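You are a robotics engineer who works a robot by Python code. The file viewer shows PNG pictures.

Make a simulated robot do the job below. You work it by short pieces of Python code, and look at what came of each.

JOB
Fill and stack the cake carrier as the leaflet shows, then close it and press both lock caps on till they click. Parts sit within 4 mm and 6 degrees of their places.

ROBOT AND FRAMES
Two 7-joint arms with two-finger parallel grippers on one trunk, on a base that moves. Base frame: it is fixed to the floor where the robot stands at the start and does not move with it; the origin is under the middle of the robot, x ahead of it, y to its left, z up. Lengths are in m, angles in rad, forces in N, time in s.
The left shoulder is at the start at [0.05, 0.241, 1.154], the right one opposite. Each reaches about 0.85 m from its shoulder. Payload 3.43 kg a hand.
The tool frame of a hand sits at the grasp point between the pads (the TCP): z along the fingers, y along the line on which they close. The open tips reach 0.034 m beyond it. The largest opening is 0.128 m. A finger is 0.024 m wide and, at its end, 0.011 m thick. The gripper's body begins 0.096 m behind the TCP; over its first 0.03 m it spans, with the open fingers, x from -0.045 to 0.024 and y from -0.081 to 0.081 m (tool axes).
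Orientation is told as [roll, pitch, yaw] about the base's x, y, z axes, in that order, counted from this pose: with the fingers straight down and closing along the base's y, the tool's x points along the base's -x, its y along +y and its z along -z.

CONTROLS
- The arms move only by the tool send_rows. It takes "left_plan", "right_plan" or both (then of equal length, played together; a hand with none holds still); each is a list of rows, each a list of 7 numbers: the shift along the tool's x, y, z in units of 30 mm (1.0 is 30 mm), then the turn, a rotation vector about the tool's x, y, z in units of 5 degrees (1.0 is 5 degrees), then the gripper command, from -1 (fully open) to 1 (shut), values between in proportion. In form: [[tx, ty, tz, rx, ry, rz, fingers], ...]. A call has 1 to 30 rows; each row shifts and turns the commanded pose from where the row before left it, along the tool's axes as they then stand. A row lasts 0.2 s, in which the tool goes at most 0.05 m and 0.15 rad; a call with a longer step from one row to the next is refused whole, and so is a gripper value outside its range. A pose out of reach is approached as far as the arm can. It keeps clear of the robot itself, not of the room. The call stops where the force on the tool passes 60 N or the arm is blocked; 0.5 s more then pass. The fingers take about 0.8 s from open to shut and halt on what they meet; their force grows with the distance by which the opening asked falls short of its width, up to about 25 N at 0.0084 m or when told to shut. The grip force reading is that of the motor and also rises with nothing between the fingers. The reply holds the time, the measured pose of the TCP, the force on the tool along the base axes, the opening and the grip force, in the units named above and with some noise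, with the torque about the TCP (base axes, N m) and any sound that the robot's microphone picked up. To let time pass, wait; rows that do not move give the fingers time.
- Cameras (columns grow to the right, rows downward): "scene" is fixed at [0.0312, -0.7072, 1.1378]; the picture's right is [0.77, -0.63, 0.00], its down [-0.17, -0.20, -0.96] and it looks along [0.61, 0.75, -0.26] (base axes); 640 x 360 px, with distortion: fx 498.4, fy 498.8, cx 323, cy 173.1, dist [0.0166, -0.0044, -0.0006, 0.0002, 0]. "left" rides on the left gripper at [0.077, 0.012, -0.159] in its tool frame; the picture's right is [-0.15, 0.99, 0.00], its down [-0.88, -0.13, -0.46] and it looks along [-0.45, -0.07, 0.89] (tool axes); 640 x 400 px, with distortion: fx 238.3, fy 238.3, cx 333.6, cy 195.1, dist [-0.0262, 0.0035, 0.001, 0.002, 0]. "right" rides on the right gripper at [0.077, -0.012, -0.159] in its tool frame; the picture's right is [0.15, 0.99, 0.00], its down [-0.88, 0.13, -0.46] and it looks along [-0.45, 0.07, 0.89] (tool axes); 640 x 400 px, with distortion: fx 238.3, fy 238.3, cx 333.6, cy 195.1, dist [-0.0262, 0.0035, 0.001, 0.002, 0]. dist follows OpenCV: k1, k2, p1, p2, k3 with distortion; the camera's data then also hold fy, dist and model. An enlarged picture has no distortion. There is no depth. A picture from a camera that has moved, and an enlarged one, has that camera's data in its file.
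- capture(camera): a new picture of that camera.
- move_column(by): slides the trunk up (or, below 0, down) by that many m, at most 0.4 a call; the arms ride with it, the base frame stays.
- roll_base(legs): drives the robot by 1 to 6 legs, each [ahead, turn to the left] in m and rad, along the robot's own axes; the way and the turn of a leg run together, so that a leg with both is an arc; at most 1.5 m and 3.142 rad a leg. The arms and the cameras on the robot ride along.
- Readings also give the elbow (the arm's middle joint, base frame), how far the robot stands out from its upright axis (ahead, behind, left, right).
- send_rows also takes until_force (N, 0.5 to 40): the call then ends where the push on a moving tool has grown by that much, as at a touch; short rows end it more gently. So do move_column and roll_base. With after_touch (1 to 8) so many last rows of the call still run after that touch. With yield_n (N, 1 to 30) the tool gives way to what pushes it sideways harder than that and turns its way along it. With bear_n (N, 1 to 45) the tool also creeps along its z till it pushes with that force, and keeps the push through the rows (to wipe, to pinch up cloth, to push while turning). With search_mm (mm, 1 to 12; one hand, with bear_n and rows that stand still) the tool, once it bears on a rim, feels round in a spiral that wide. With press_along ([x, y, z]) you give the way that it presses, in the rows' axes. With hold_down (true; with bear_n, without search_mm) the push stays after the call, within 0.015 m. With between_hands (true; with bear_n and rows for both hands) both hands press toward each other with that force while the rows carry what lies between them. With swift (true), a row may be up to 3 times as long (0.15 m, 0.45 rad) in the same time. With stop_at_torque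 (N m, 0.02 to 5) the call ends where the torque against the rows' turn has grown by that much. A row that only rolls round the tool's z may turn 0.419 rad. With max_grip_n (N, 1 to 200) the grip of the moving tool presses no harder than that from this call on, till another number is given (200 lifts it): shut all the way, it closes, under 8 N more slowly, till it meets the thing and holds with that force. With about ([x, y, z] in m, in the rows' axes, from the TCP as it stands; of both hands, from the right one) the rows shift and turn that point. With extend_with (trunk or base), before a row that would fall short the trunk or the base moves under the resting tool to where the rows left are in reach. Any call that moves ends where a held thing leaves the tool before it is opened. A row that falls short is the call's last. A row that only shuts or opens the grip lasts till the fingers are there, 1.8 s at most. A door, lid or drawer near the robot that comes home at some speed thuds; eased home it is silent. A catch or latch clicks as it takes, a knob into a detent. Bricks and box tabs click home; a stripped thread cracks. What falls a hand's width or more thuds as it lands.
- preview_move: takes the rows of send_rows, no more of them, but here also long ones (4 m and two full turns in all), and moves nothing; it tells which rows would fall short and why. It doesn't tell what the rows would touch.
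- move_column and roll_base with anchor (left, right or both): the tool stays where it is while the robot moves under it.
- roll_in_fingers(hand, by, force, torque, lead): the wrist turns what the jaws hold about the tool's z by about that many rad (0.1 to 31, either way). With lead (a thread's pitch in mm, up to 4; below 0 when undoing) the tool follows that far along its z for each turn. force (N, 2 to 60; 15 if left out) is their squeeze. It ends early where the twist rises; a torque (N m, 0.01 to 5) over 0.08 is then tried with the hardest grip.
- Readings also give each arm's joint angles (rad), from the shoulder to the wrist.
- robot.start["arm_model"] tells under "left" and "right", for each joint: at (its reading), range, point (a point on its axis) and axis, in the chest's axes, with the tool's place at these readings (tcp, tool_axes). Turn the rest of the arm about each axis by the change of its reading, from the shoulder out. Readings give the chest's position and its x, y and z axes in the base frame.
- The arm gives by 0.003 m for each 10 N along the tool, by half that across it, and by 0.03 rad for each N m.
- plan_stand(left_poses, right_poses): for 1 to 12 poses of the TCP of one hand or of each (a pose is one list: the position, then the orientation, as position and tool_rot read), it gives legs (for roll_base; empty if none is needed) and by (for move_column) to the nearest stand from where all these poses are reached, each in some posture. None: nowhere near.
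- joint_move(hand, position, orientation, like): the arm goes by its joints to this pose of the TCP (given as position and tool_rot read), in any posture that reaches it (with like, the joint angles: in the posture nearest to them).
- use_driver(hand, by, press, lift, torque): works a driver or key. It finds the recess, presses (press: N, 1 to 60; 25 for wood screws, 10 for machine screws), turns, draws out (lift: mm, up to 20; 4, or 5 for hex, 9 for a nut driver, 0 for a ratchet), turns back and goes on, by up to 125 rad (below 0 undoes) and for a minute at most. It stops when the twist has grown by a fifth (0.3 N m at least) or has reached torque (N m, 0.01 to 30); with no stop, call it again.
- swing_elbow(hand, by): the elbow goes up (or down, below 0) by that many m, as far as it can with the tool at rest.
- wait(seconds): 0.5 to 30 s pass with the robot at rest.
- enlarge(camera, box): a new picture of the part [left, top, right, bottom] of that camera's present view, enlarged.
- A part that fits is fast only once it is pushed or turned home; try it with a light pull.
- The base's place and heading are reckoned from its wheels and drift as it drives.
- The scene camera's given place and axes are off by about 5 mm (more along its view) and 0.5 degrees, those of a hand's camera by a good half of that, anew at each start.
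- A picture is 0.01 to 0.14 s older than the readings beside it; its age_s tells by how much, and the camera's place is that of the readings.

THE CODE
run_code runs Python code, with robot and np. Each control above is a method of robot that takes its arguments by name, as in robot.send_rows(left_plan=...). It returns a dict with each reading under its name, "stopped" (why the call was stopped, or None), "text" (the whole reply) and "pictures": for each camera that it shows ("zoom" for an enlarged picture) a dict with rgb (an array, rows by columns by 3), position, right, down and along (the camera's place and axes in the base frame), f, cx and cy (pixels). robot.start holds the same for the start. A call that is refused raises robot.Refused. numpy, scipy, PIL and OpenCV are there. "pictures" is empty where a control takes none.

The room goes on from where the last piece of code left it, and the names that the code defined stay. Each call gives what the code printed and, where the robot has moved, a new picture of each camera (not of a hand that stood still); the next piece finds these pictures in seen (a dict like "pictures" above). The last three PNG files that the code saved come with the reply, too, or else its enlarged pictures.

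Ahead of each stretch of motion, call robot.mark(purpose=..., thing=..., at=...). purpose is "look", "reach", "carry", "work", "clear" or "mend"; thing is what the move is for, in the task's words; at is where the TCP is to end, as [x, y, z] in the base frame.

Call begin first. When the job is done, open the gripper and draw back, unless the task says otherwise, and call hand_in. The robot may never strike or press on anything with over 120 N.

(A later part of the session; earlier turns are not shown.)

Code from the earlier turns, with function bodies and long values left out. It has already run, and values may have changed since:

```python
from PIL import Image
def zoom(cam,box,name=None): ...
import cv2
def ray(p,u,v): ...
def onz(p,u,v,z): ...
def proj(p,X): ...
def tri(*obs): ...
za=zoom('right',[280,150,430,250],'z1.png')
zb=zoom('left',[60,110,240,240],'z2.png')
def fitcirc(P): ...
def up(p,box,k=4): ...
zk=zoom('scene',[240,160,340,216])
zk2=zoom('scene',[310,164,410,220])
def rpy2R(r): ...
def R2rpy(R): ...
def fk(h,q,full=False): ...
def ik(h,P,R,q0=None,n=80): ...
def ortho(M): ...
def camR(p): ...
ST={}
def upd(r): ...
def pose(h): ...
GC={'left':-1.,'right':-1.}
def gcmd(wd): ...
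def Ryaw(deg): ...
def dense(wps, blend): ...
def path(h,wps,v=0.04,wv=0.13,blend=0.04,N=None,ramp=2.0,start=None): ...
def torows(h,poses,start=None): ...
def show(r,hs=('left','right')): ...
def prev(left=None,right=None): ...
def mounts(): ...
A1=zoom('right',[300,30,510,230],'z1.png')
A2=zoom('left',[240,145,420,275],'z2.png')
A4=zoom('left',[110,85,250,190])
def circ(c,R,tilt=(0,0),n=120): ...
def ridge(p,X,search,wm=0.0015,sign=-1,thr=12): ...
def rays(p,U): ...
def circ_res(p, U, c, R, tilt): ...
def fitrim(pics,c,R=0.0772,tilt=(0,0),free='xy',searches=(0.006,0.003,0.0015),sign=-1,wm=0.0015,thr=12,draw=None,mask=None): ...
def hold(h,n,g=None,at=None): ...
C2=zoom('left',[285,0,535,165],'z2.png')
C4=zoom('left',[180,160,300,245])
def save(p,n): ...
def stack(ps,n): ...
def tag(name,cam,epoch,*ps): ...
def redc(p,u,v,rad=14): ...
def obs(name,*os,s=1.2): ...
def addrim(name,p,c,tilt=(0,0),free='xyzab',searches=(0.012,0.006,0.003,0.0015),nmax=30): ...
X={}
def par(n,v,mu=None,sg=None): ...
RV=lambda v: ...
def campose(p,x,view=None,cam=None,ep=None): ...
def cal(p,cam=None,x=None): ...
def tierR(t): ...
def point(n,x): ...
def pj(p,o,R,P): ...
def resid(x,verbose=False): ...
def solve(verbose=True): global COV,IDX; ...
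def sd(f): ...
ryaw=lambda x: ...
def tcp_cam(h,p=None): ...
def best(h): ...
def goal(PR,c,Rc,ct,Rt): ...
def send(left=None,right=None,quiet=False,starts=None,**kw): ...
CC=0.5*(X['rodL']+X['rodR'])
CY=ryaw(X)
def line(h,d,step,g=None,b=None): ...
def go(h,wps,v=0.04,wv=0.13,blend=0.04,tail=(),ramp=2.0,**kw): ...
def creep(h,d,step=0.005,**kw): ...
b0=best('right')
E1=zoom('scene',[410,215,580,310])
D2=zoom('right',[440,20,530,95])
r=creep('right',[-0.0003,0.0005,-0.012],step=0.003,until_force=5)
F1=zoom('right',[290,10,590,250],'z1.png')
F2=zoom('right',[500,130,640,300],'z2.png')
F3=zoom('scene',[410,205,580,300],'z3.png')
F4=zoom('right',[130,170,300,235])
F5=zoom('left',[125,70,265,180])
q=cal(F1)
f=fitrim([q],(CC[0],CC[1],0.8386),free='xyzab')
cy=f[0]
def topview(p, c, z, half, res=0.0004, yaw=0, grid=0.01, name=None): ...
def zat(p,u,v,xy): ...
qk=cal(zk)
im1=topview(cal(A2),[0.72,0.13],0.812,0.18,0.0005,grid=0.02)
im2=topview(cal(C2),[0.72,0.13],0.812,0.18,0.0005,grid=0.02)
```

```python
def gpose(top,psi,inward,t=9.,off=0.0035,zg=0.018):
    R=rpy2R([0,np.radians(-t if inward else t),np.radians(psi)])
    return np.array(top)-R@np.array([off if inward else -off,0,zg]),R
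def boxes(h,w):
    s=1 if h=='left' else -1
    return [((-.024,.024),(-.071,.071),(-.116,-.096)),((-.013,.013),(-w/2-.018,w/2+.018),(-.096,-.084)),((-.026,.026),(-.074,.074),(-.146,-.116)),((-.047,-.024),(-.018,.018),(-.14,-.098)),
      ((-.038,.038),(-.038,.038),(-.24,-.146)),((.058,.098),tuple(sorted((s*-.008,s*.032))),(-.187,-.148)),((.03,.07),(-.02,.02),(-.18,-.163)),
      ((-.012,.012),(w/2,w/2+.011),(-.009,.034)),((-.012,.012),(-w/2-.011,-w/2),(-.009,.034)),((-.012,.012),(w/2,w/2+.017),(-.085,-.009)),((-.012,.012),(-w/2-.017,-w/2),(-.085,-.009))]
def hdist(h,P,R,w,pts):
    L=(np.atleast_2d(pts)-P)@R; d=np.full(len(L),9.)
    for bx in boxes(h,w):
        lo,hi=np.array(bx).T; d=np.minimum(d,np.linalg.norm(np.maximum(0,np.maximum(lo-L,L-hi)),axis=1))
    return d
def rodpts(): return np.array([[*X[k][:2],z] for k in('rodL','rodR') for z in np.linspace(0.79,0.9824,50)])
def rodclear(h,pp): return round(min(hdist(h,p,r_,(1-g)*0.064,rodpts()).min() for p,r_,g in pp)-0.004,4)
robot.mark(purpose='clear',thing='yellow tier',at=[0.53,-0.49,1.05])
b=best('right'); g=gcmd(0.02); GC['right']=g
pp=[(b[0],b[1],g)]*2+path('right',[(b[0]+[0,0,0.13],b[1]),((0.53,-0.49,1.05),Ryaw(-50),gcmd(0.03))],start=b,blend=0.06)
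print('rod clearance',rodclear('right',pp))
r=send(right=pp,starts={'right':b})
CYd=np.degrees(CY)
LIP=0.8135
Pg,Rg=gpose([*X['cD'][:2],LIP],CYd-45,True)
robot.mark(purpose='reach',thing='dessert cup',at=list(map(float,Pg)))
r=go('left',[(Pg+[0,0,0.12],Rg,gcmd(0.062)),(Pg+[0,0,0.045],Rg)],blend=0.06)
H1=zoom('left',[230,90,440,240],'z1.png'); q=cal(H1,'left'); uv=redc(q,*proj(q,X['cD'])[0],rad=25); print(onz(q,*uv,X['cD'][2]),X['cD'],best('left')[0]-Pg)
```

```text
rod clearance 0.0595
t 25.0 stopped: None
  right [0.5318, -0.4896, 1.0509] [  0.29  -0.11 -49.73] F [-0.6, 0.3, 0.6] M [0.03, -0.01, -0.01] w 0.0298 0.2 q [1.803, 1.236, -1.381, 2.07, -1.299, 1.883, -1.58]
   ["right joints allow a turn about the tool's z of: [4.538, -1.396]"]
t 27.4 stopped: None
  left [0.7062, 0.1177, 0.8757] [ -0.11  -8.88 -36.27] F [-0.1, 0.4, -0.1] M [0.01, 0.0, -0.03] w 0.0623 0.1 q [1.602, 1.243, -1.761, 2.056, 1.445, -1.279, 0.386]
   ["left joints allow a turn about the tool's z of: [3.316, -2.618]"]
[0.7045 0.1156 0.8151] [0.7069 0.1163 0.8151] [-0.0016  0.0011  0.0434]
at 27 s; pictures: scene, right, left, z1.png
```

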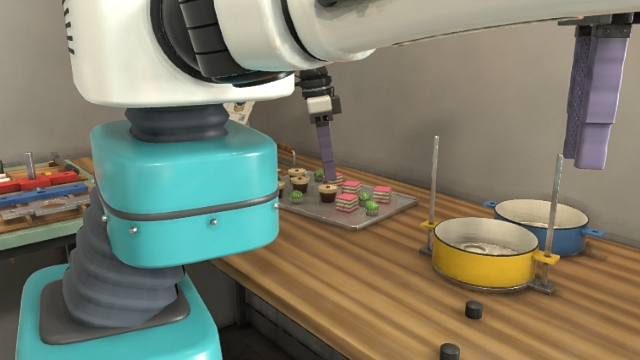

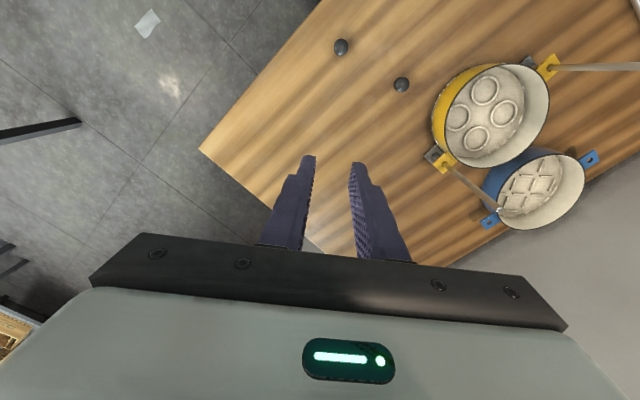

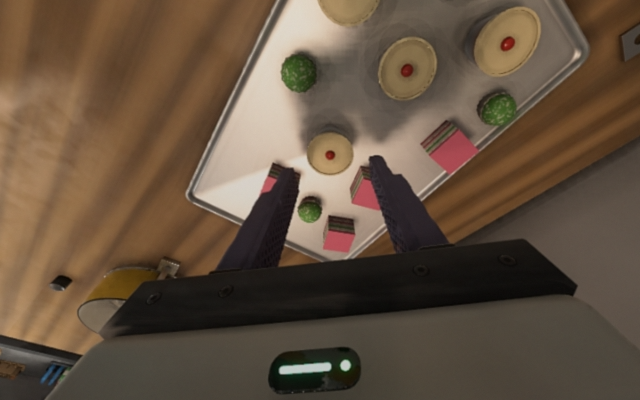

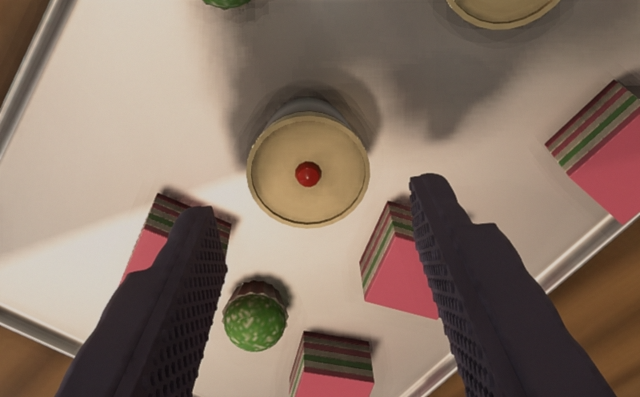

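```python
def cherry_tool(p,ztool=None,guess=None):
    q=cal(p,'left'); P,R=tcp_cam('left',p); uv=redc(q,*proj(q,P+R@guess)[0],rad=30); return uv,q,P,R
c=0.5*(onz(q,*uv,X['cD'][2])+X['cD'])
Pg,Rg=gpose([*c[:2],LIP],CYd-45,True)
r=go('left',[(Pg,Rg)],v=0.02)
HB=[270,130,400,230]
H2=zoom('left',HB)
r=send(left=hold('left',1,1.0),max_grip_n=8)
H3=zoom('left',HB); H4=zoom('scene',[290,160,370,205]); stack([H2,H3,H4],'z1.png')
for p in(H2,H3):
    uv,q,P,R=cherry_tool(p,guess=[0.0035,0,0.016]); print(uv,R.T@(onz(q,*uv,0.8151)-P),P-Pg)
```

```text
t 28.8 stopped: None
  left [0.7077, 0.1156, 0.8357] [ -0.11  -8.88 -36.27] F [1.0, -0.8, 0.5] M [-0.01, -0.01, 0.0] w 0.0623 0.0 q [1.51, 1.213, -1.794, 2.021, 1.365, -1.185, 0.403]
   ["left joints allow a turn about the tool's z of: [3.316, -2.618]"]
t 30.8 stopped: None
  left [0.7078, 0.1155, 0.8356] [ -0.11  -8.88 -36.27] F [0.13, -0.02, 0.05] M [0.03, -0.02, 0.01] w 0.0429 6.2 q [1.51, 1.211, -1.794, 2.021, 1.365, -1.183, 0.405]
   ["left joints allow a turn about the tool's z of: [3.316, -2.618]"]
z1.png [397, 397, 358]
(np.float64(307.23799725651577), np.float64(184.3909465020576)) [ 0.0047 -0.      0.0182] [ 0.0006 -0.0022  0.002 ]
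(np.float64(307.1813224267212), np.float64(184.53374233128835)) [ 0.0048 -0.      0.018 ] [ 0.0006 -0.0022  0.0018]
at 31 s; pictures: scene, left, z1.png
```

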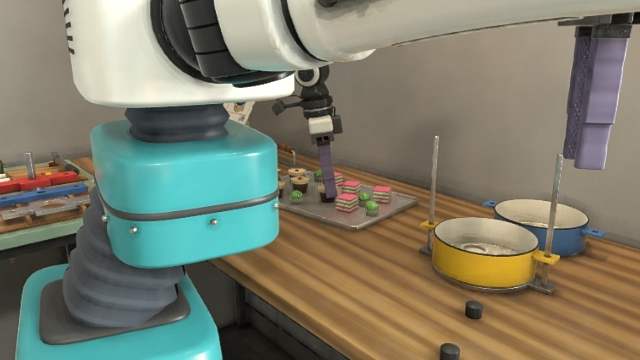

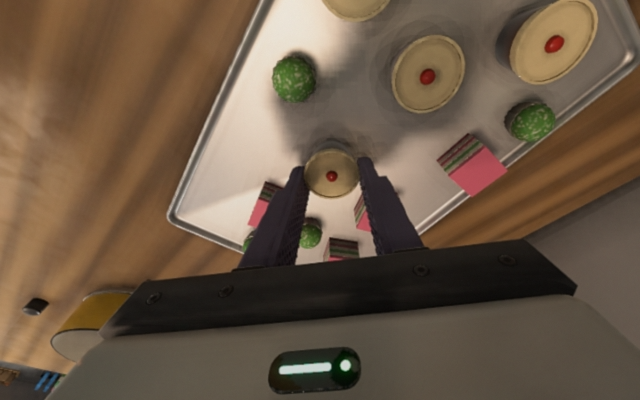

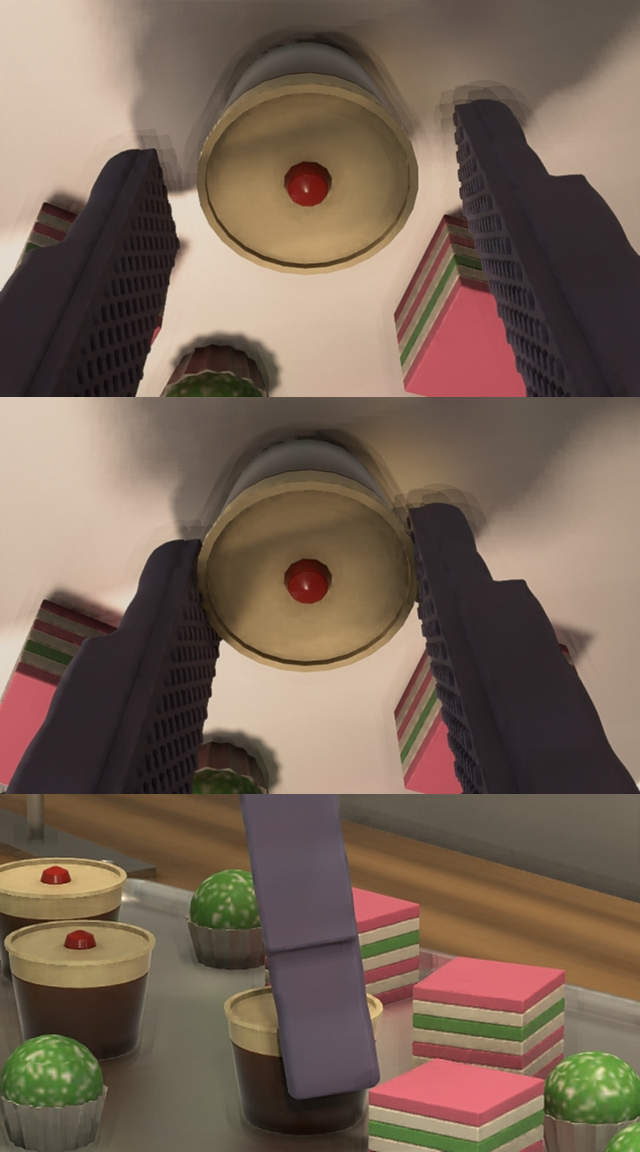

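```python
RB=[405,45,575,185]
J1=zoom('right',RB); J2=zoom('scene',[410,205,580,300]); tag('R7','right',1,J1); tag('S','scene',0,J2)
fr=fitrim([cal(J1,'right')],(CC[0],CC[1],0.8385),free='xyz'); fs=fitrim([cal(J2,'scene')],(CC[0],CC[1],0.8385),free='xyz'); print(fr,fs,CC)
TC=np.array([CC[0],CC[1],0.8385])
def seat(k,rad=0.039,c=None):
    a=CY+np.radians(k); c=TC if c is None else c; return np.array([c[0]+rad*np.cos(a),c[1]+rad*np.sin(a)])
def carry(h,Pp,Rp,far,zc=0.93,lift=0.05,v=0.04):
    b=best(h); e1=np.array([np.cos(CY),np.sin(CY),0])
    via=np.r_[X['rodL'][:2],zc]+e1*(0.075 if far else -0.075)
    wps=[(b[0]+[0,0,zc-b[0][2]],b[1]),(via,Rp),(np.r_[Pp[:2],zc],Rp),(Pp,Rp)]
    pp=path(h,wps,start=b,blend=[0.07,0.06,0.035],v=v); print('rows',len(pp),'rod clearance',rodclear(h,pp)); return pp,b
ch=np.array([0.0048,0,0.018])
Pp=np.r_[seat(-45),0.8243+0.016]-Rg@ch
pp,b=carry('left',Pp,Rg,True); prev(left=pp); print(Pp)
```

```text
(array([ 0.6859, -0.2924,  0.8393]), 0.0772, array([0., 0.]), [99], 0.052) (array([ 0.6874, -0.2933,  0.8389]), 0.0772, array([0., 0.]), [98], 0.079) [ 0.6854 -0.294   0.9824]
rows 17 rod clearance 0.0139
17 rows: every row is in reach
[ 0.7184 -0.3182  0.8588]
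at 31 s; pictures: scene, 146_zoom.png, 147_zoom.png
```

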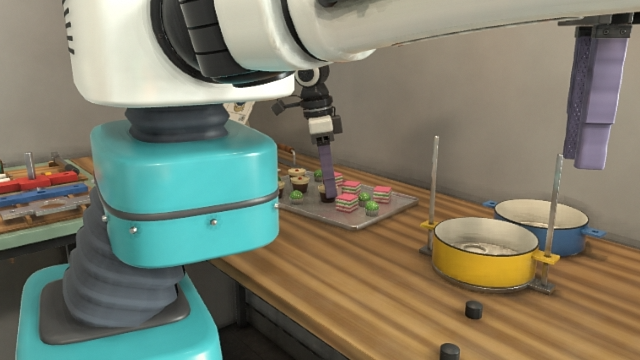

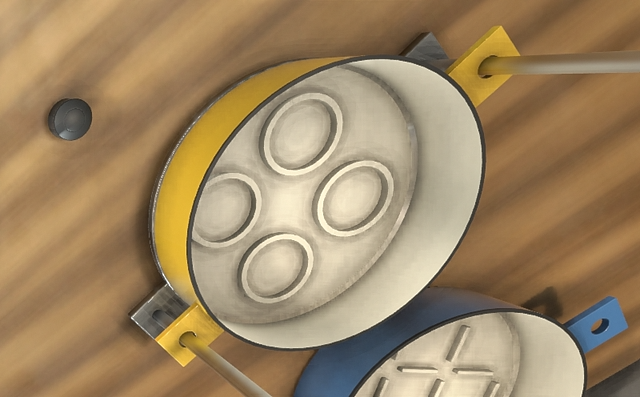

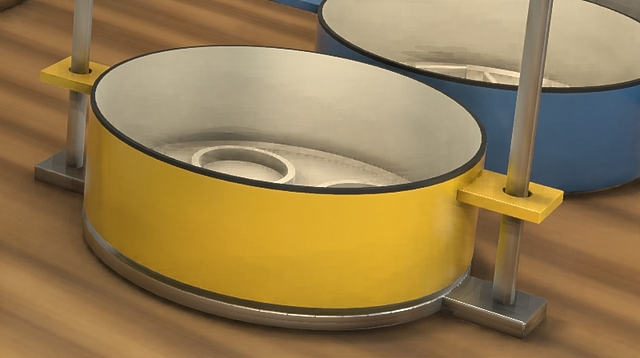

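```python
TC=np.array([0.6864,-0.293,0.8388])
Pp=np.r_[seat(-45),0.8243+0.016]-Rg@ch
pp,b=carry('left',Pp,Rg,True)
robot.mark(purpose='carry',thing='dessert cup',at=list(map(float,Pp-[0,0,0.016])))
r=send(left=pp,starts={'left':b})
K1=zoom('left',[215,30,445,250]); K2=zoom('left',HB); K3=zoom('right',RB); K4=zoom('scene',[440,205,540,260])
stack([K1,K2],'z1.png'); stack([K3,K4],'z2.png')
uv,q,P,R=cherry_tool(K2,guess=ch); print(uv,P-Pp,pose('left')[0]-Pp)
print(fitrim([cal(K1,'left')],TC,free='xyz'),fitrim([cal(K1,'left')],TC,free='xyzab'))
```

```text
rows 17 rod clearance 0.0137
t 34.6 stopped: None
  left [0.7199, -0.3143, 0.8585] [  0.06  -9.11 -36.38] F [0.2, 0.5, 0.0] M [0.01, 0.03, -0.01] w 0.0429 6.3 q [1.497, -0.157, -1.696, 1.031, 1.456, -1.321, 0.771]
   ["left joints allow a turn about the tool's z of: [3.665, -2.269]"]
z1.png [397, 397]
z2.png [397, 358]
(np.float64(307.6415362731152), np.float64(182.77453769559034)) [ 0.0006  0.0017 -0.0025] [ 0.0005  0.0029 -0.0003]
(array([ 0.6862, -0.295 ,  0.8397]), 0.0772, array([0., 0.]), [69], 0.029) (array([ 0.6863, -0.2951,  0.8397]), 0.0772, array([0.1383, 0.0991]), [69], 0.027)
at 35 s; pictures: scene, left, z1.png, z2.png
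```

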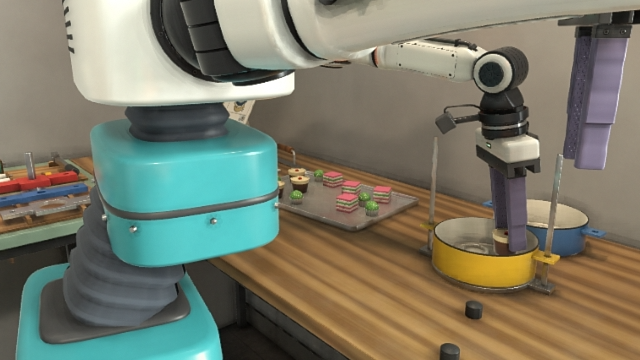

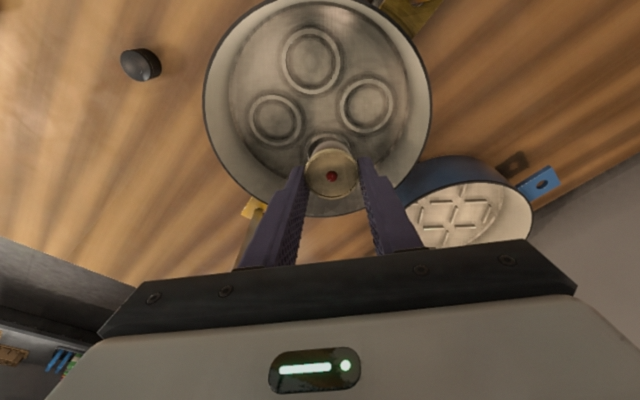

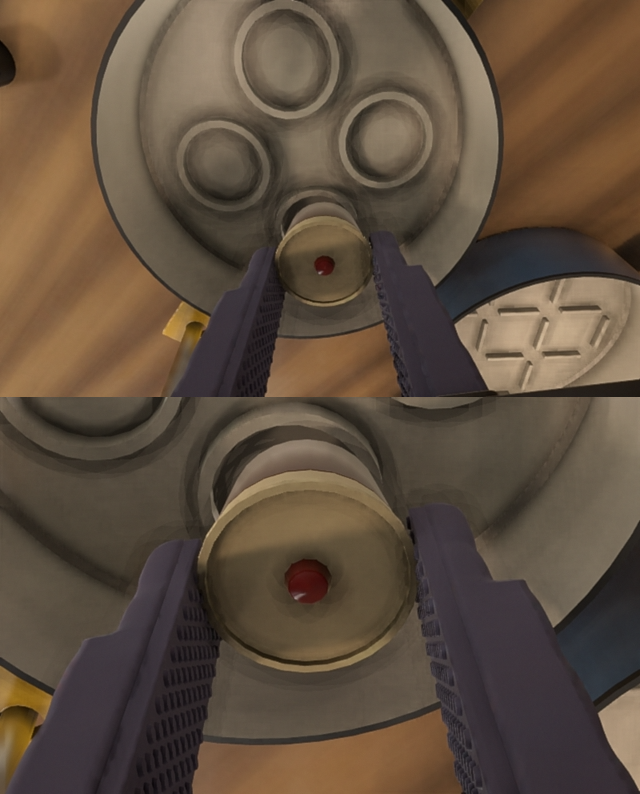

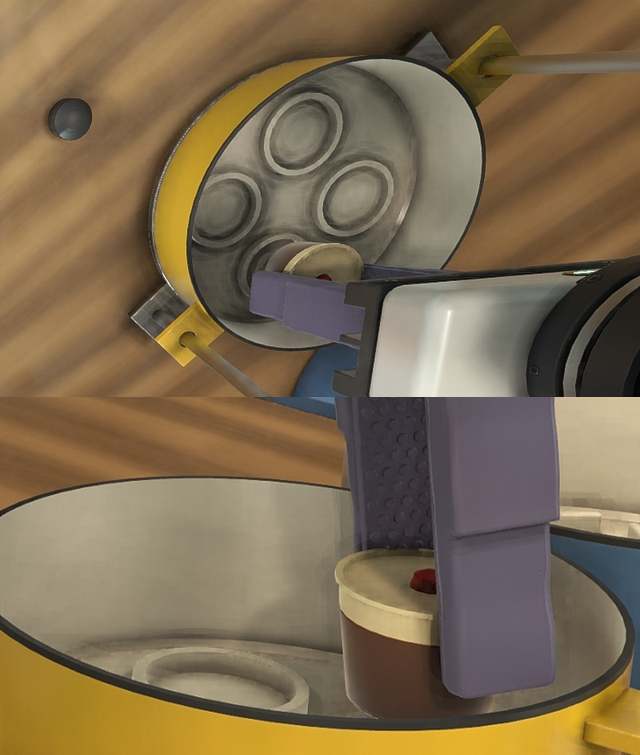

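```python
def settle(h,d,over=0.003,first=0.25,force=5,step=0.004):
    b=best(h); d=np.array(d); p1=b[0]+[d[0],d[1],d[2]*first]; n=int(np.ceil((abs(d[2])*(1-first)+over)/step))
    pp=[(p1,b[1],GC[h])]+[(p1+[0,0,(d[2]*(1-first)-over)*(i+1)/n],b[1],GC[h]) for i in range(n)]
    r=send(**{h:pp},starts={h:b},until_force=force); print('moved',best(h)[0]-b[0],'asked',d); return r
def offset(p,k,ch,dz,rad=0.039):
    f=fitrim([cal(p,'left')],TC,R=0.0771,free='xyz'); c=f[0]; P,R=tcp_cam('left',p); o=P+R@ch
    d=np.r_[seat(k,rad,c),c[2]+dz]-o; print('tier',f,'to seat',d); return d
DZC=0.8243-0.8385
d=offset(K1,-45,ch,DZC)
r=settle('left',d)
K1=zoom('left',[215,30,445,250]); K2=zoom('left',HB); K3=zoom('right',[440,100,540,165]); K4=zoom('scene',[440,205,540,260])
stack([K1,K2],'z1.png'); stack([K3,K4],'z2.png'); d=offset(K1,-45,ch,DZC); print(cherry_tool(K2,guess=ch)[0])
```

```text
tier (array([ 0.6862, -0.2949,  0.8399]), 0.0771, array([0., 0.]), [69], 0.03) to seat [-0.0009 -0.0036 -0.0122]
t 36.1 stopped: None
  left [0.7184, -0.3202, 0.8434] [  0.    -9.11 -36.38] F [-0.3, -0.7, 0.2] M [-0.01, 0.01, 0.0] w 0.0429 6.5 q [1.492, -0.182, -1.733, 0.997, 1.473, -1.288, 0.766]
   ["left joints allow a turn about the tool's z of: [3.665, -2.269]"]
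moved [-0.0008 -0.0056 -0.0145] asked [-0.0009 -0.0036 -0.0122]
z1.png [397, 397]
z2.png [397, 358]
tier (array([ 0.687 , -0.2954,  0.8396]), 0.0771, array([0., 0.]), [69], 0.025) to seat [-0.      0.0013  0.0014]
(np.float64(307.7092352092352), np.float64(182.62698412698413))
at 36 s; pictures: scene, left, z1.png, z2.png
```

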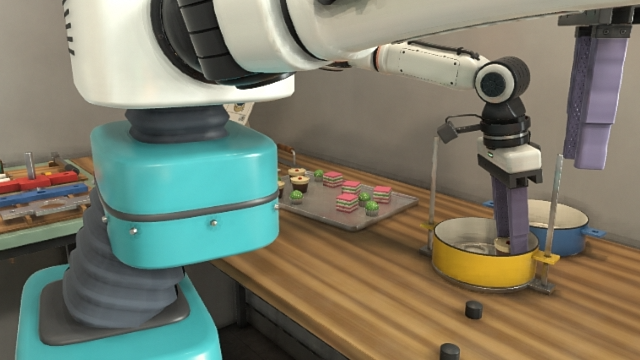

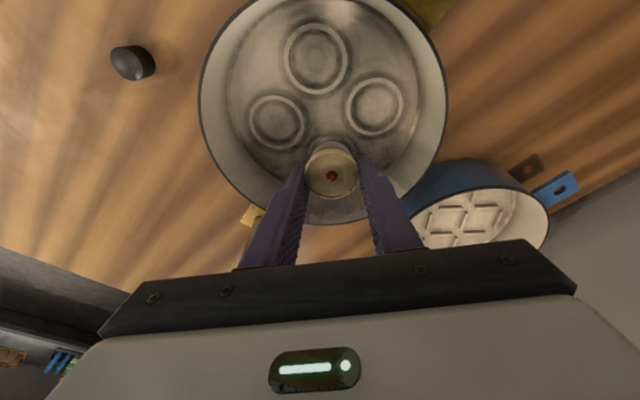

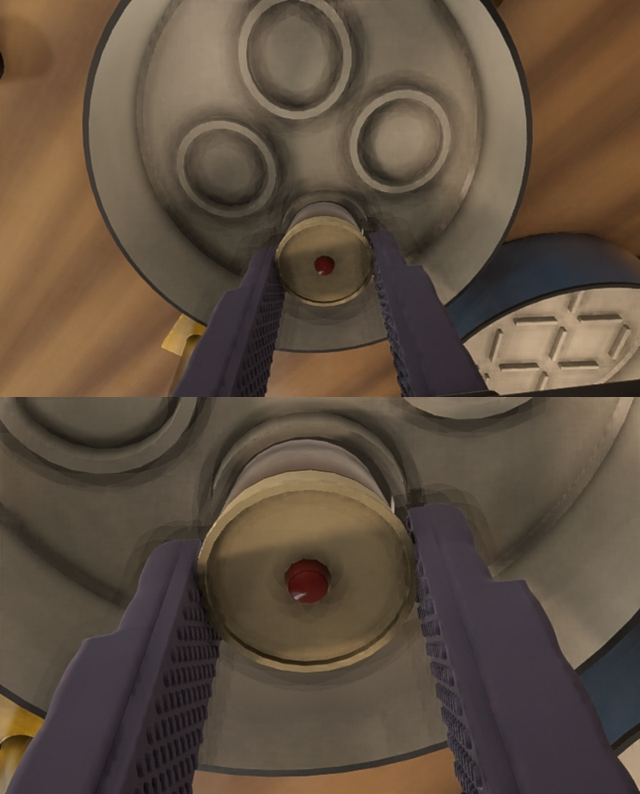

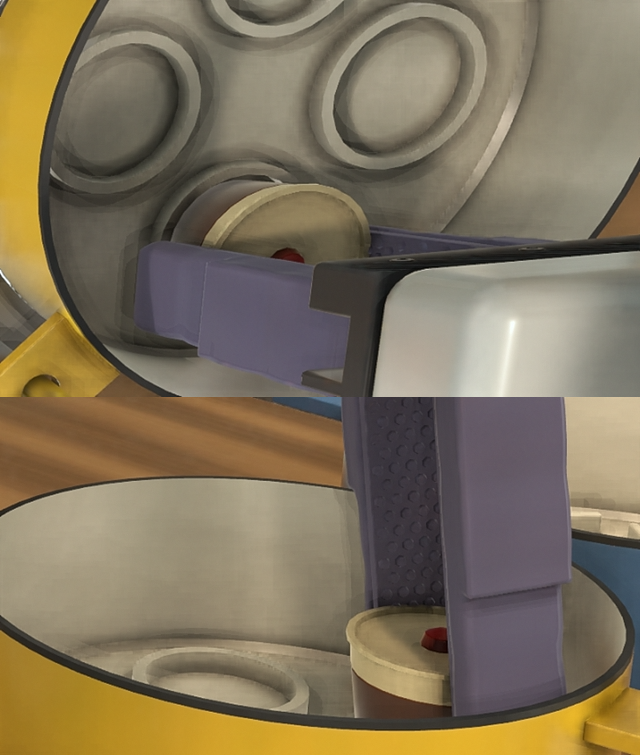

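```python
qs=cal(K4,'scene'); print('cherry z',zat(qs,*redc(qs,436,240,25),seat(-45)), 'tray cherry',zat(cal(zk),*redc(zk,562,170,20),X['cD']))
r=creep('left',[0,0.0005,-0.004],step=0.002,until_force=4)
K1=zoom('left',[215,30,445,250]); K2=zoom('left',HB); K4=zoom('scene',[440,205,540,260]); stack([K2,K4],'z1.png')
d=offset(K1,-45,ch,DZC); print(cherry_tool(K2,guess=ch)[0]); qs=cal(K4,'scene'); print('cherry z',zat(qs,*redc(qs,436,245,25),seat(-45)))
```

```text
cherry z [ 0.7178 -0.316   0.8248] tray cherry [0.7069 0.1162 0.8151]
t 37.4 stopped: stopped in row 3 (left hand): the force on the tool changed by as much as was asked; the commanded pose now lies on the row's line, as far along as the tool got
  left [0.7196, -0.3194, 0.842] [  0.    -9.11 -36.38] F [0.4, -1.5, 0.8] M [-0.01, 0.04, -0.02] w 0.0429 6.7 q [1.489, -0.183, -1.733, 0.995, 1.471, -1.286, 0.764]
   ["left joints allow a turn about the tool's z of: [3.665, -2.269]", "stopped in row 3 (left hand): the force on the tool changed by as much as was asked; the commanded pose now lies on the row's line, as far along as the tool got"]
z1.png [397, 358]
tier (array([ 0.6847, -0.2951,  0.8396]), 0.0771, array([0., 0.]), [69], 0.034) to seat [-0.0003  0.0014  0.0029]
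(np.float64(307.65462427745666), np.float64(182.64523121387282))
cherry z [ 0.7179 -0.3161  0.8235]
at 37 s; pictures: scene, z1.png
```

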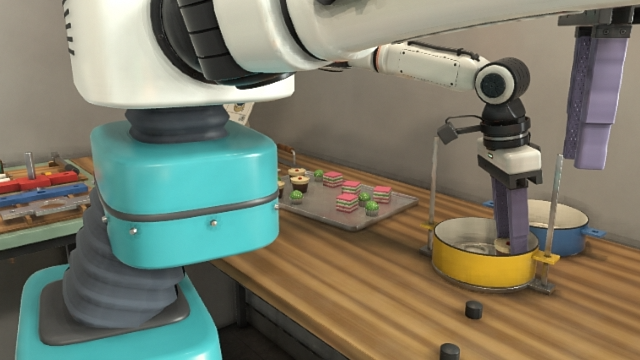

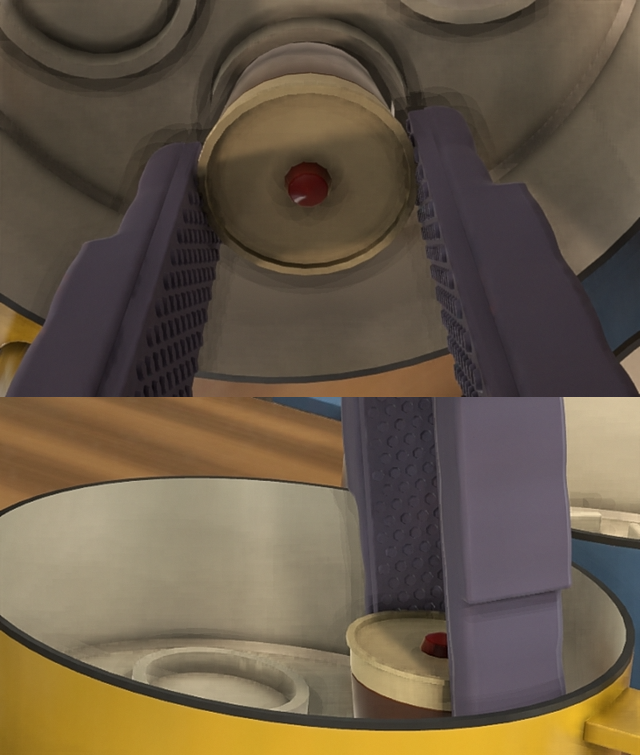

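```python
DZC=-0.0162
def release(h,wd,thing,up=0.06):
    b=best(h); g=gcmd(wd); GC[h]=g; robot.mark(purpose='clear',thing=thing,at=list(map(float,b[0]+[0,0,up])))
    pp=[(b[0],b[1],g)]*2+path(h,[(b[0]+[0,0,up],b[1])],start=b,v=0.025,ramp=1.5)
    return send(**{h:pp},starts={h:b},quiet=True)
def back(Pg,Rg,wd,far,thing,zc=0.93,hov=0.045):
    b=best('left'); e1=np.array([np.cos(CY),np.sin(CY),0]); zc=max(zc,b[0][2]+0.01)
    via=np.r_[X['rodL'][:2],zc]+e1*(0.075 if far else -0.075)
    pp=path('left',[(np.r_[b[0][:2],zc],b[1]),(via,b[1]),(np.r_[Pg[:2],max(Pg[2]+hov+0.04,0.92)],Rg,gcmd(wd)),(Pg+[0,0,hov],Rg)],start=b,blend=[0.03,0.06,0.04])
    cl=rodclear('left',pp); print('rows',len(pp),'rod clearance',cl); assert cl>0.008
    robot.mark(purpose='reach',thing=thing,at=list(map(float,Pg)))
    return send(left=pp,starts={'left':b})
release('left',0.053,'dessert cup')
Pg,Rg=gpose([*X['cC'][:2],LIP],CYd-45,False)
r=back(Pg,Rg,0.060,True,'dessert cup')
H1=zoom('left',[230,90,440,240]); K3=zoom('right',RB); stack([H1,K3],'z1.png')
q=cal(H1,'left'); uv=redc(q,*proj(q,X['cC'])[0],rad=25); print(onz(q,*uv,X['cC'][2]),X['cC'],best('left')[0]-Pg)
q3=cal(K3,'right'); print('placed',onz(q3,*redc(q3,*proj(q3,np.r_[seat(-45),0.8235])[0]),0.8235)[:2]-seat(-45,c=fitrim([q3],TC,free='xyz')[0]))
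```

```text
rows 19 rod clearance 0.023
t 43.5 stopped: None
  left [0.7336, 0.2734, 0.8783] [  0.     8.88 -35.98] F [0.1, 0.6, -0.3] M [-0.02, 0.0, -0.05] w 0.0599 0.1 q [1.627, 1.269, -1.766, 1.602, 1.567, -1.583, -0.106]
   ["left joints allow a turn about the tool's z of: [2.793, -2.967]"]
z1.png [397, 397]
[0.7335 0.2721 0.815 ] [0.7359 0.2735 0.815 ] [-0.0025 -0.0009  0.0456]
placed [-0.0005 -0.0009]
at 44 s; pictures: scene, left, z1.png
```

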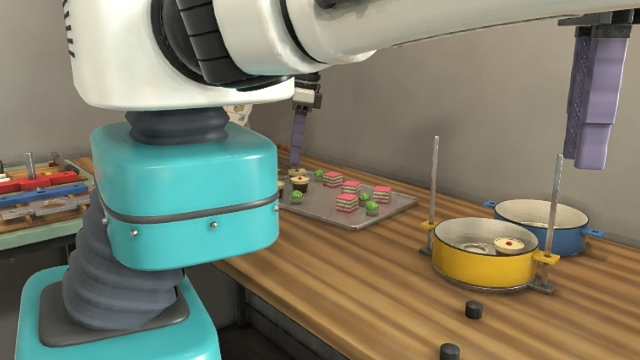

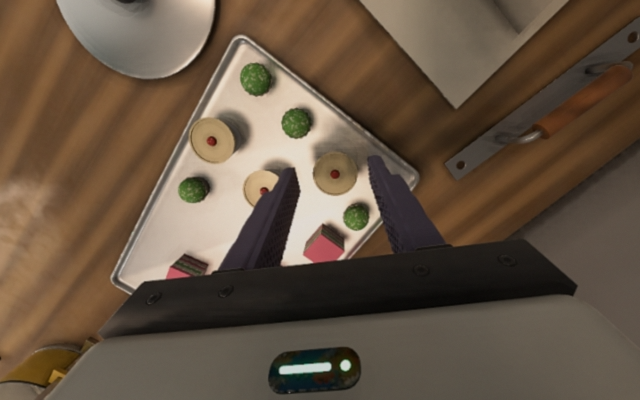

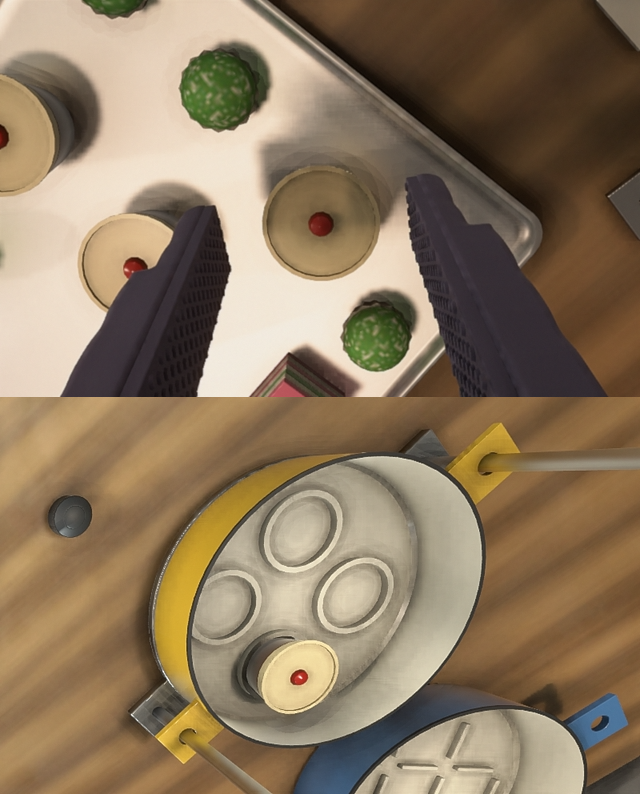

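```python
HN1=zoom('left',[435,10,640,190]); LD1=zoom('left',[45,0,225,85]); HN1['tcp']=tcp_cam('left')
def pick_cup(key,psi,inward):
    p=zoom('left',[230,90,440,240]); q=cal(p,'left'); uv=redc(q,*proj(q,X[key])[0],rad=25); c=onz(q,*uv,X[key][2])
    assert np.linalg.norm(c-X[key])<0.006
    c=c+0.5*(pose('left')[0]-tcp_cam('left',p)[0])
    Pg,Rg=gpose([*c[:2],LIP],psi,inward)
    r=go('left',[(Pg,Rg)],v=0.02,quiet=True); z0=pose('left')[0][2]
    r=send(left=hold('left',1,1.0),max_grip_n=8)
    assert 0.040<r['left_grip_width']<0.046
    H=zoom('left',HB); uv,q,P,R=cherry_tool(H,guess=[0.0035 if inward else -0.0035,0,0.016])
    ch=R.T@(onz(q,*uv,0.8151+0.5*(P[2]-pose('left')[0][2]))-P); print('cherry px',uv,'in tool',ch)
    return ch,Rg,H
def bring(ch,Rg,k,ztop,thing,rad=0.039,zc=0.93,pre=0.016):
    Pp=np.r_[seat(k,rad),ztop+pre]-Rg@ch
    pp,b=carry('left',Pp,Rg,np.cos(np.radians(k))>-0.1,zc=zc); assert rodclear('left',pp)>0.008
    robot.mark(purpose='carry',thing=thing,at=list(map(float,Pp-[0,0,pre])))
    return send(left=pp,starts={'left':b})
def tierbox(h='left',m=8):
    p=cal(robot.capture(camera=h)['pictures'][h],h); U=proj(p,circ(TC,0.079)); 
    return [int(max(0,U[:,0].min()-m)),int(max(0,U[:,1].min()-m)),int(min(640,U[:,0].max()+m)),int(min(262,U[:,1].max()+m))]
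ch,Rg,H3=pick_cup('cC',CYd-45,False)
r=bring(ch,Rg,135,0.8235,'dessert cup')
K1=zoom('left',tierbox()); K2=zoom('left',HB); stack([H3,K2],'z1.png'); save(K1,'z2.png'); print(cherry_tool(K2,guess=ch)[0])
d=offset(K1,135,ch,DZC)
```

```text
t 46.9 stopped: None
  left [0.7333, 0.2739, 0.8333] [  0.     8.88 -35.98] F [0.01, -0.04, 0.08] M [0.0, 0.01, 0.0] w 0.0431 7.1 q [1.529, 1.244, -1.787, 1.571, 1.541, -1.468, -0.106]
   ["left joints allow a turn about the tool's z of: [2.793, -2.967]"]
cherry px (np.float64(314.0040214477212), np.float64(226.80831099195711)) in tool [-0.0043 -0.      0.0172]
rows 20 rod clearance 0.0136
t 51.4 stopped: None
  left [0.6486, -0.2678, 0.8553] [  0.29   9.05 -35.98] F [0.7, 0.4, -0.9] M [0.02, 0.01, 0.0] w 0.0431 6.5 q [1.532, -0.14, -1.731, 1.098, 1.719, -1.527, 0.789]
   ["left joints allow a turn about the tool's z of: [3.665, -2.269]"]
z1.png [397, 397]
(np.float64(314.10711665443876), np.float64(226.76228906823184))
tier (array([ 0.6871, -0.2966,  0.8401]), 0.0771, array([0., 0.]), [63], 0.037) to seat [ 0.004  -0.0028 -0.0132]
at 51 s; pictures: scene, left, z1.png, z2.png
```

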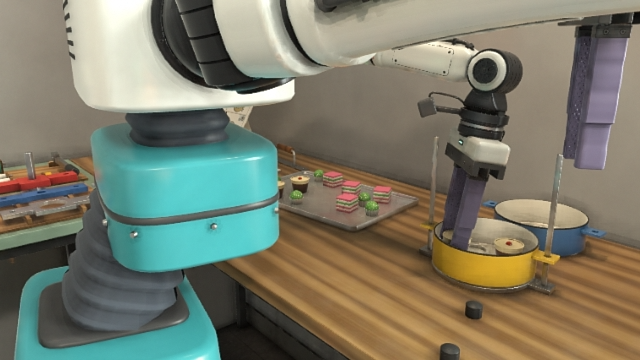

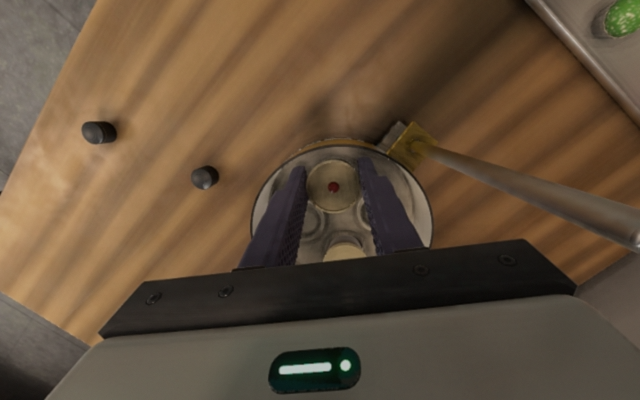

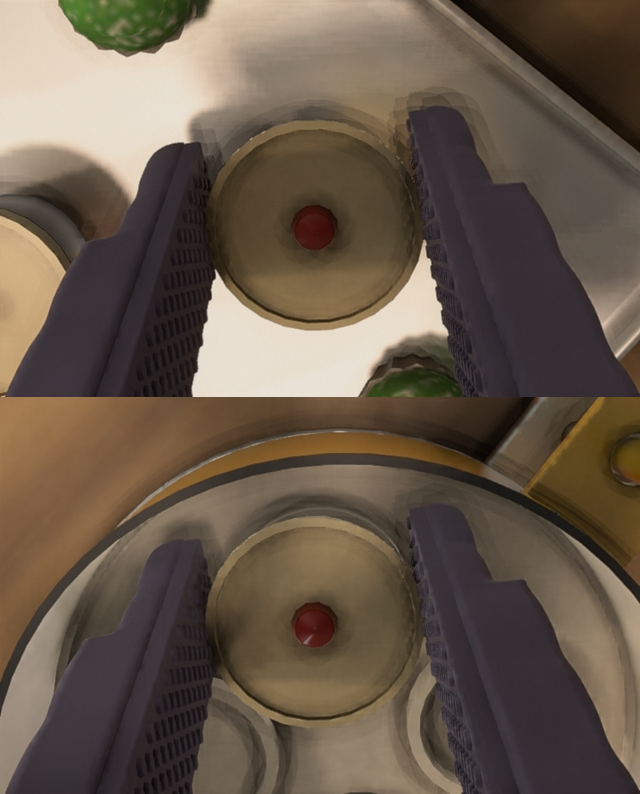

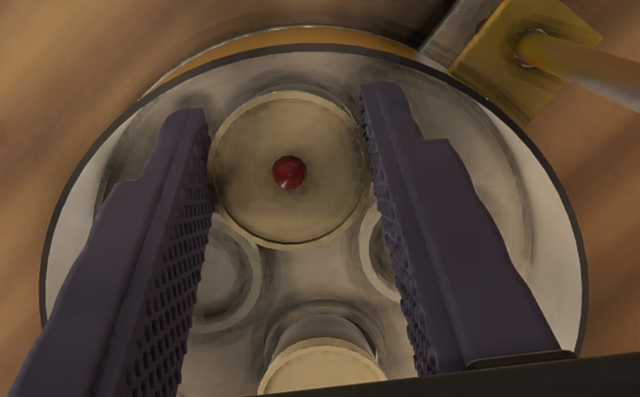

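```python
def place(k,ch,dz,d,rad=0.039,tol=0.0009,over=0.005,gap=0.0085):
    if np.linalg.norm(d[:2])>tol:
        b=best('left'); p1=b[0]+[0.8*d[0],0.8*d[1],min(0,d[2]+gap)]
        send(left=[(p1,b[1],GC['left'])],starts={'left':b},quiet=True)
        d=offset(zoom('left',tierbox()),k,ch,dz,rad)
    r=settle('left',d*[0.8,0.8,1],over=over,first=0.15)
    p=zoom('left',tierbox()); return r,offset(p,k,ch,dz,rad),p
r,d,K1=place(135,ch,DZC,d)
K2=zoom('left',HB); K3=zoom('right',RB); stack([K2,K3],'z1.png'); print(cherry_tool(K2,guess=ch)[0])
```

```text
tier (array([ 0.6857, -0.2963,  0.8393]), 0.0771, array([0., 0.]), [64], 0.037) to seat [-0.0004 -0.0009 -0.0089]
t 53.6 stopped: stopped in row 5 (left hand): the force on the tool changed by as much as was asked; the commanded pose now lies on the row's line, as far along as the tool got
  left [0.6554, -0.2706, 0.8402] [  0.29   8.94 -35.98] F [-0.3, 0.2, 0.4] M [-0.01, 0.0, -0.01] w 0.0431 6.4 q [1.501, -0.159, -1.742, 1.047, 1.698, -1.513, 0.759]
   ["left joints allow a turn about the tool's z of: [3.665, -2.269]", "stopped in row 5 (left hand): the force on the tool changed by as much as was asked; the commanded pose now lies on the row's line, as far along as the tool got"]
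moved [ 0.0021 -0.0004 -0.0099] asked [-0.0003 -0.0007 -0.0089]
tier (array([ 0.687 , -0.2952,  0.8402]), 0.0771, array([0., 0.]), [65], 0.029) to seat [-0.0015 -0.0004  0.0018]
z1.png [397, 397]
(np.float64(314.26395173453994), np.float64(227.15761689291102))
at 54 s; pictures: scene, left, z1.png
```

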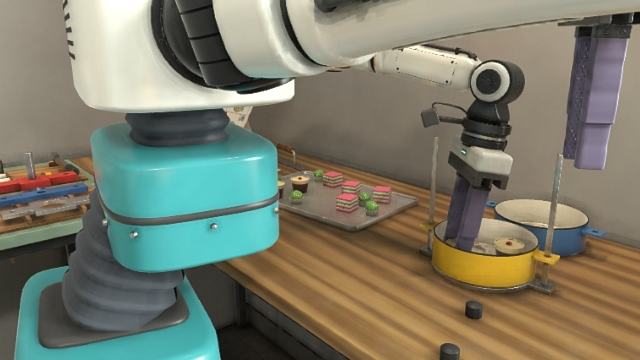

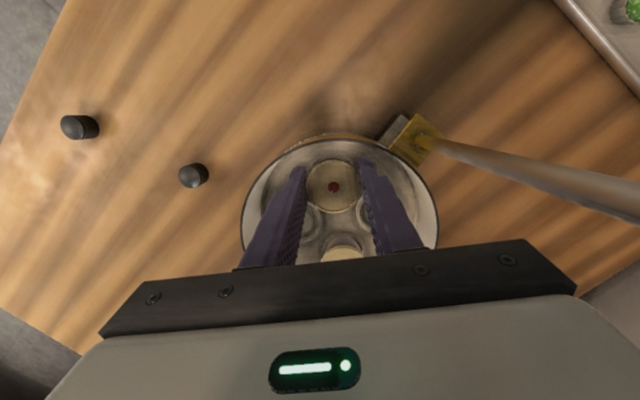

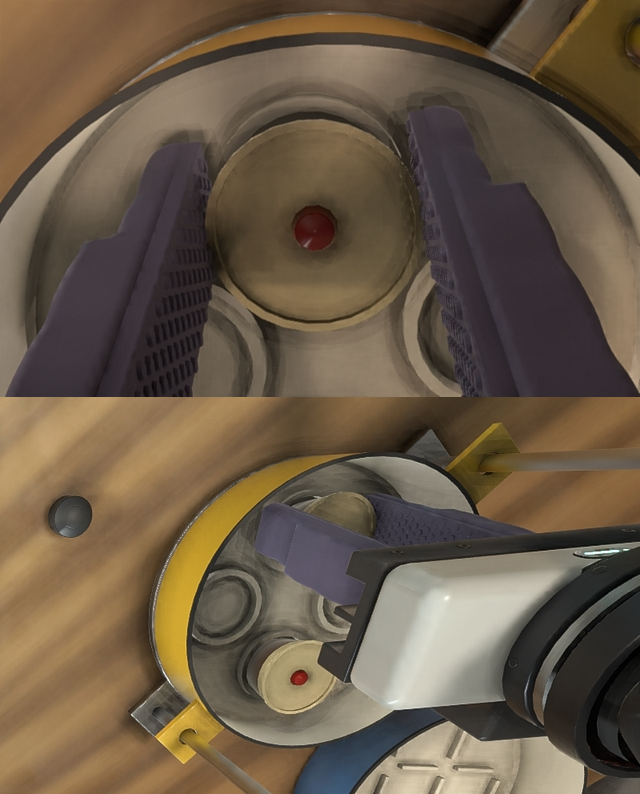

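```python
DZC=-0.017
def checkcups(ks):
    p=zoom('right',RB); q=cal(p,'right'); c=fitrim([q],TC,R=0.0771,free='xyz')[0]
    for k in ks:
        uv=redc(q,*proj(q,np.r_[seat(k,c=c),c[2]-0.0153])[0]); print(k,'off',onz(q,*uv,c[2]-0.0153)[:2]-seat(k,c=c))
    return p
release('left',0.053,'dessert cup')
Pg,Rg=gpose([*X['cB'][:2],LIP],CYd-135,False)
r=back(Pg,Rg,0.062,False,'dessert cup')
K3=checkcups([-45,135])
ch,Rg,H3=pick_cup('cB',CYd-135,False)
r=bring(ch,Rg,45,0.8235,'dessert cup')
K1=zoom('left',tierbox()); K2=zoom('left',HB); stack([H3,K2],'z1.png'); save(K3,'z2.png'); print(cherry_tool(K2,guess=ch)[0])
d=offset(K1,45,ch,DZC)
```

```text
rows 17 rod clearance 0.0115
t 59.5 stopped: None
  left [0.7007, 0.2089, 0.872] [   0.06    8.88 -126.45] F [-0.4, 0.1, 0.0] M [-0.01, 0.03, 0.02] w 0.0607 0.1 q [1.595, 1.347, -1.754, 2.032, 1.353, -1.464, -1.309]
   ["left joints allow a turn about the tool's z of: [1.571, -4.189]"]
-45 off [-0.0008 -0.0011]
135 off [ 0.0015 -0.0003]
t 62.6 stopped: None
  left [0.6961, 0.2109, 0.8353] [   0.06    8.88 -126.45] F [0.09, 0.06, 0.12] M [0.0, -0.01, -0.02] w 0.0429 6.7 q [1.511, 1.333, -1.789, 2.016, 1.283, -1.37, -1.283]
   ["left joints allow a turn about the tool's z of: [1.745, -4.189]"]
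cherry px (np.float64(314.21851078636047), np.float64(220.1009046624913)) in tool [-0.0036  0.0001  0.0189]
rows 18 rod clearance 0.0136
t 66.6 stopped: None
  left [0.7136, -0.2607, 0.8584] [  -0.23    9.05 -126.22] F [0.8, -0.8, -0.4] M [-0.02, -0.01, -0.01] w 0.0429 7.0 q [1.546, -0.155, -1.733, 1.035, 1.517, -1.532, -0.813]
   ["left joints allow a turn about the tool's z of: [2.094, -3.84]"]
z1.png [397, 397]
(np.float64(313.6384839650146), np.float64(220.71428571428572))
tier (array([ 0.6864, -0.2966,  0.8403]), 0.0771, array([0., 0.]), [43], 0.031) to seat [-0.0036 -0.0014 -0.0156]
at 67 s; pictures: scene, left, z1.png, z2.png
```

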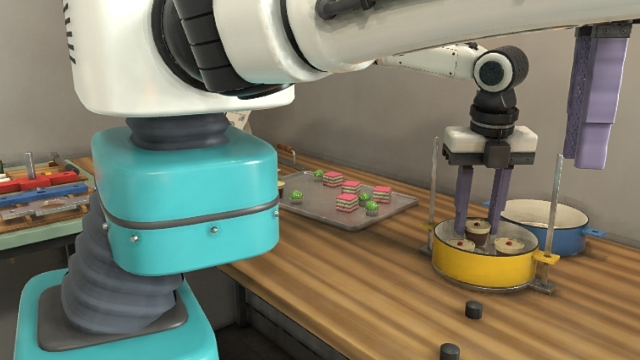

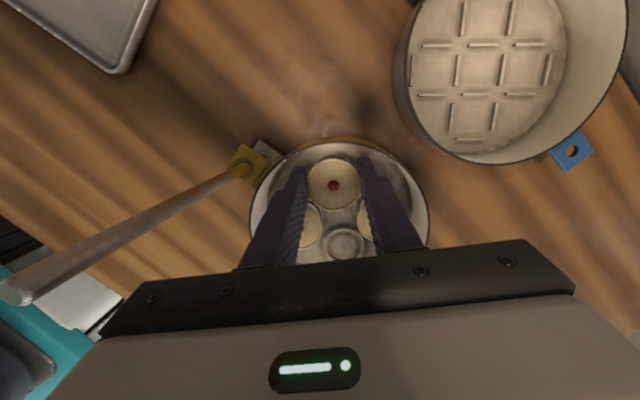

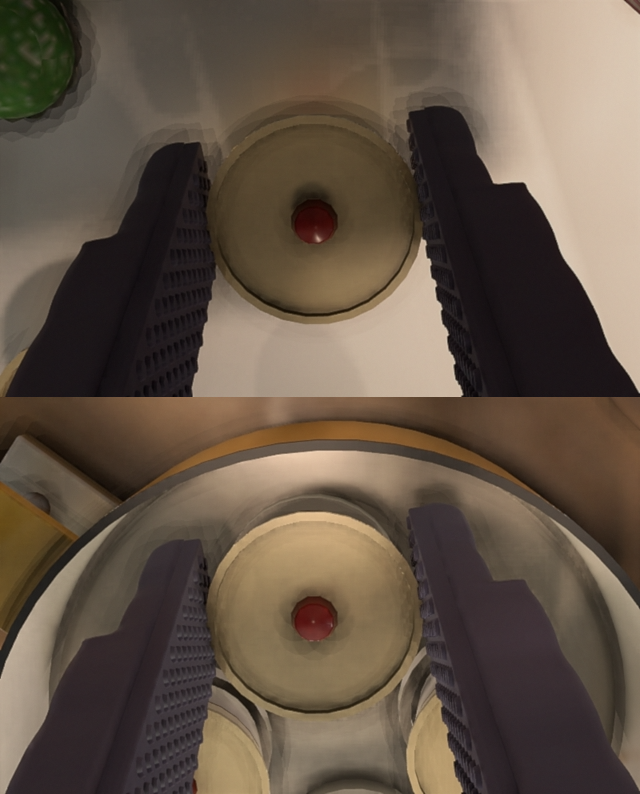

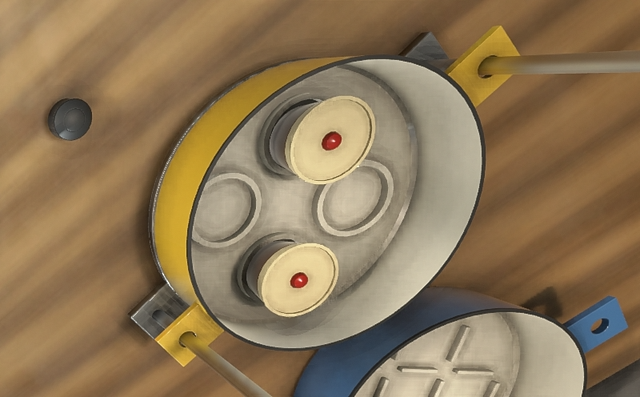

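```python
print(ST['chest position'],ST['trunk travel left (down, up)'],ST['robot x, y, heading'])
BL1=zoom('left',[390,0,640,180],'z2.png')
r,d,K1=place(45,ch,DZC,d)
K2=zoom('left',HB); K3=zoom('scene',[440,205,540,260]); stack([K2,K3],'z1.png'); print(cherry_tool(K2,guess=ch)[0])
```

```text
[0.2366, -0.1074, 1.1438] [-0.321, 0.08] [0.2375, -0.1096, -0.189]
tier (array([ 0.6863, -0.2959,  0.8398]), 0.0771, array([0., 0.]), [45], 0.041) to seat [-0.001  -0.0022 -0.0073]
t 68.7 stopped: stopped in row 4 (left hand): the force on the tool changed by as much as was asked; the commanded pose now lies on the row's line, as far along as the tool got
  left [0.7094, -0.2633, 0.8416] [  -0.23    9.   -126.22] F [-0.8, 0.0, 0.5] M [-0.03, -0.02, 0.01] w 0.0429 6.8 q [1.501, -0.168, -1.754, 1.023, 1.489, -1.499, -0.805]
   ["left joints allow a turn about the tool's z of: [2.094, -3.84]", "stopped in row 4 (left hand): the force on the tool changed by as much as was asked; the commanded pose now lies on the row's line, as far along as the tool got"]
moved [-0.0008 -0.0028 -0.008 ] asked [-0.0008 -0.0018 -0.0073]
tier (array([ 0.6884, -0.2956,  0.8403]), 0.0771, array([0., 0.]), [46], 0.028) to seat [0.0007 0.0008 0.0007]
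z1.png [397, 358]
(np.float64(313.7295019157088), np.float64(220.53409961685824))
at 69 s; pictures: scene, left, z2.png, z1.png
```

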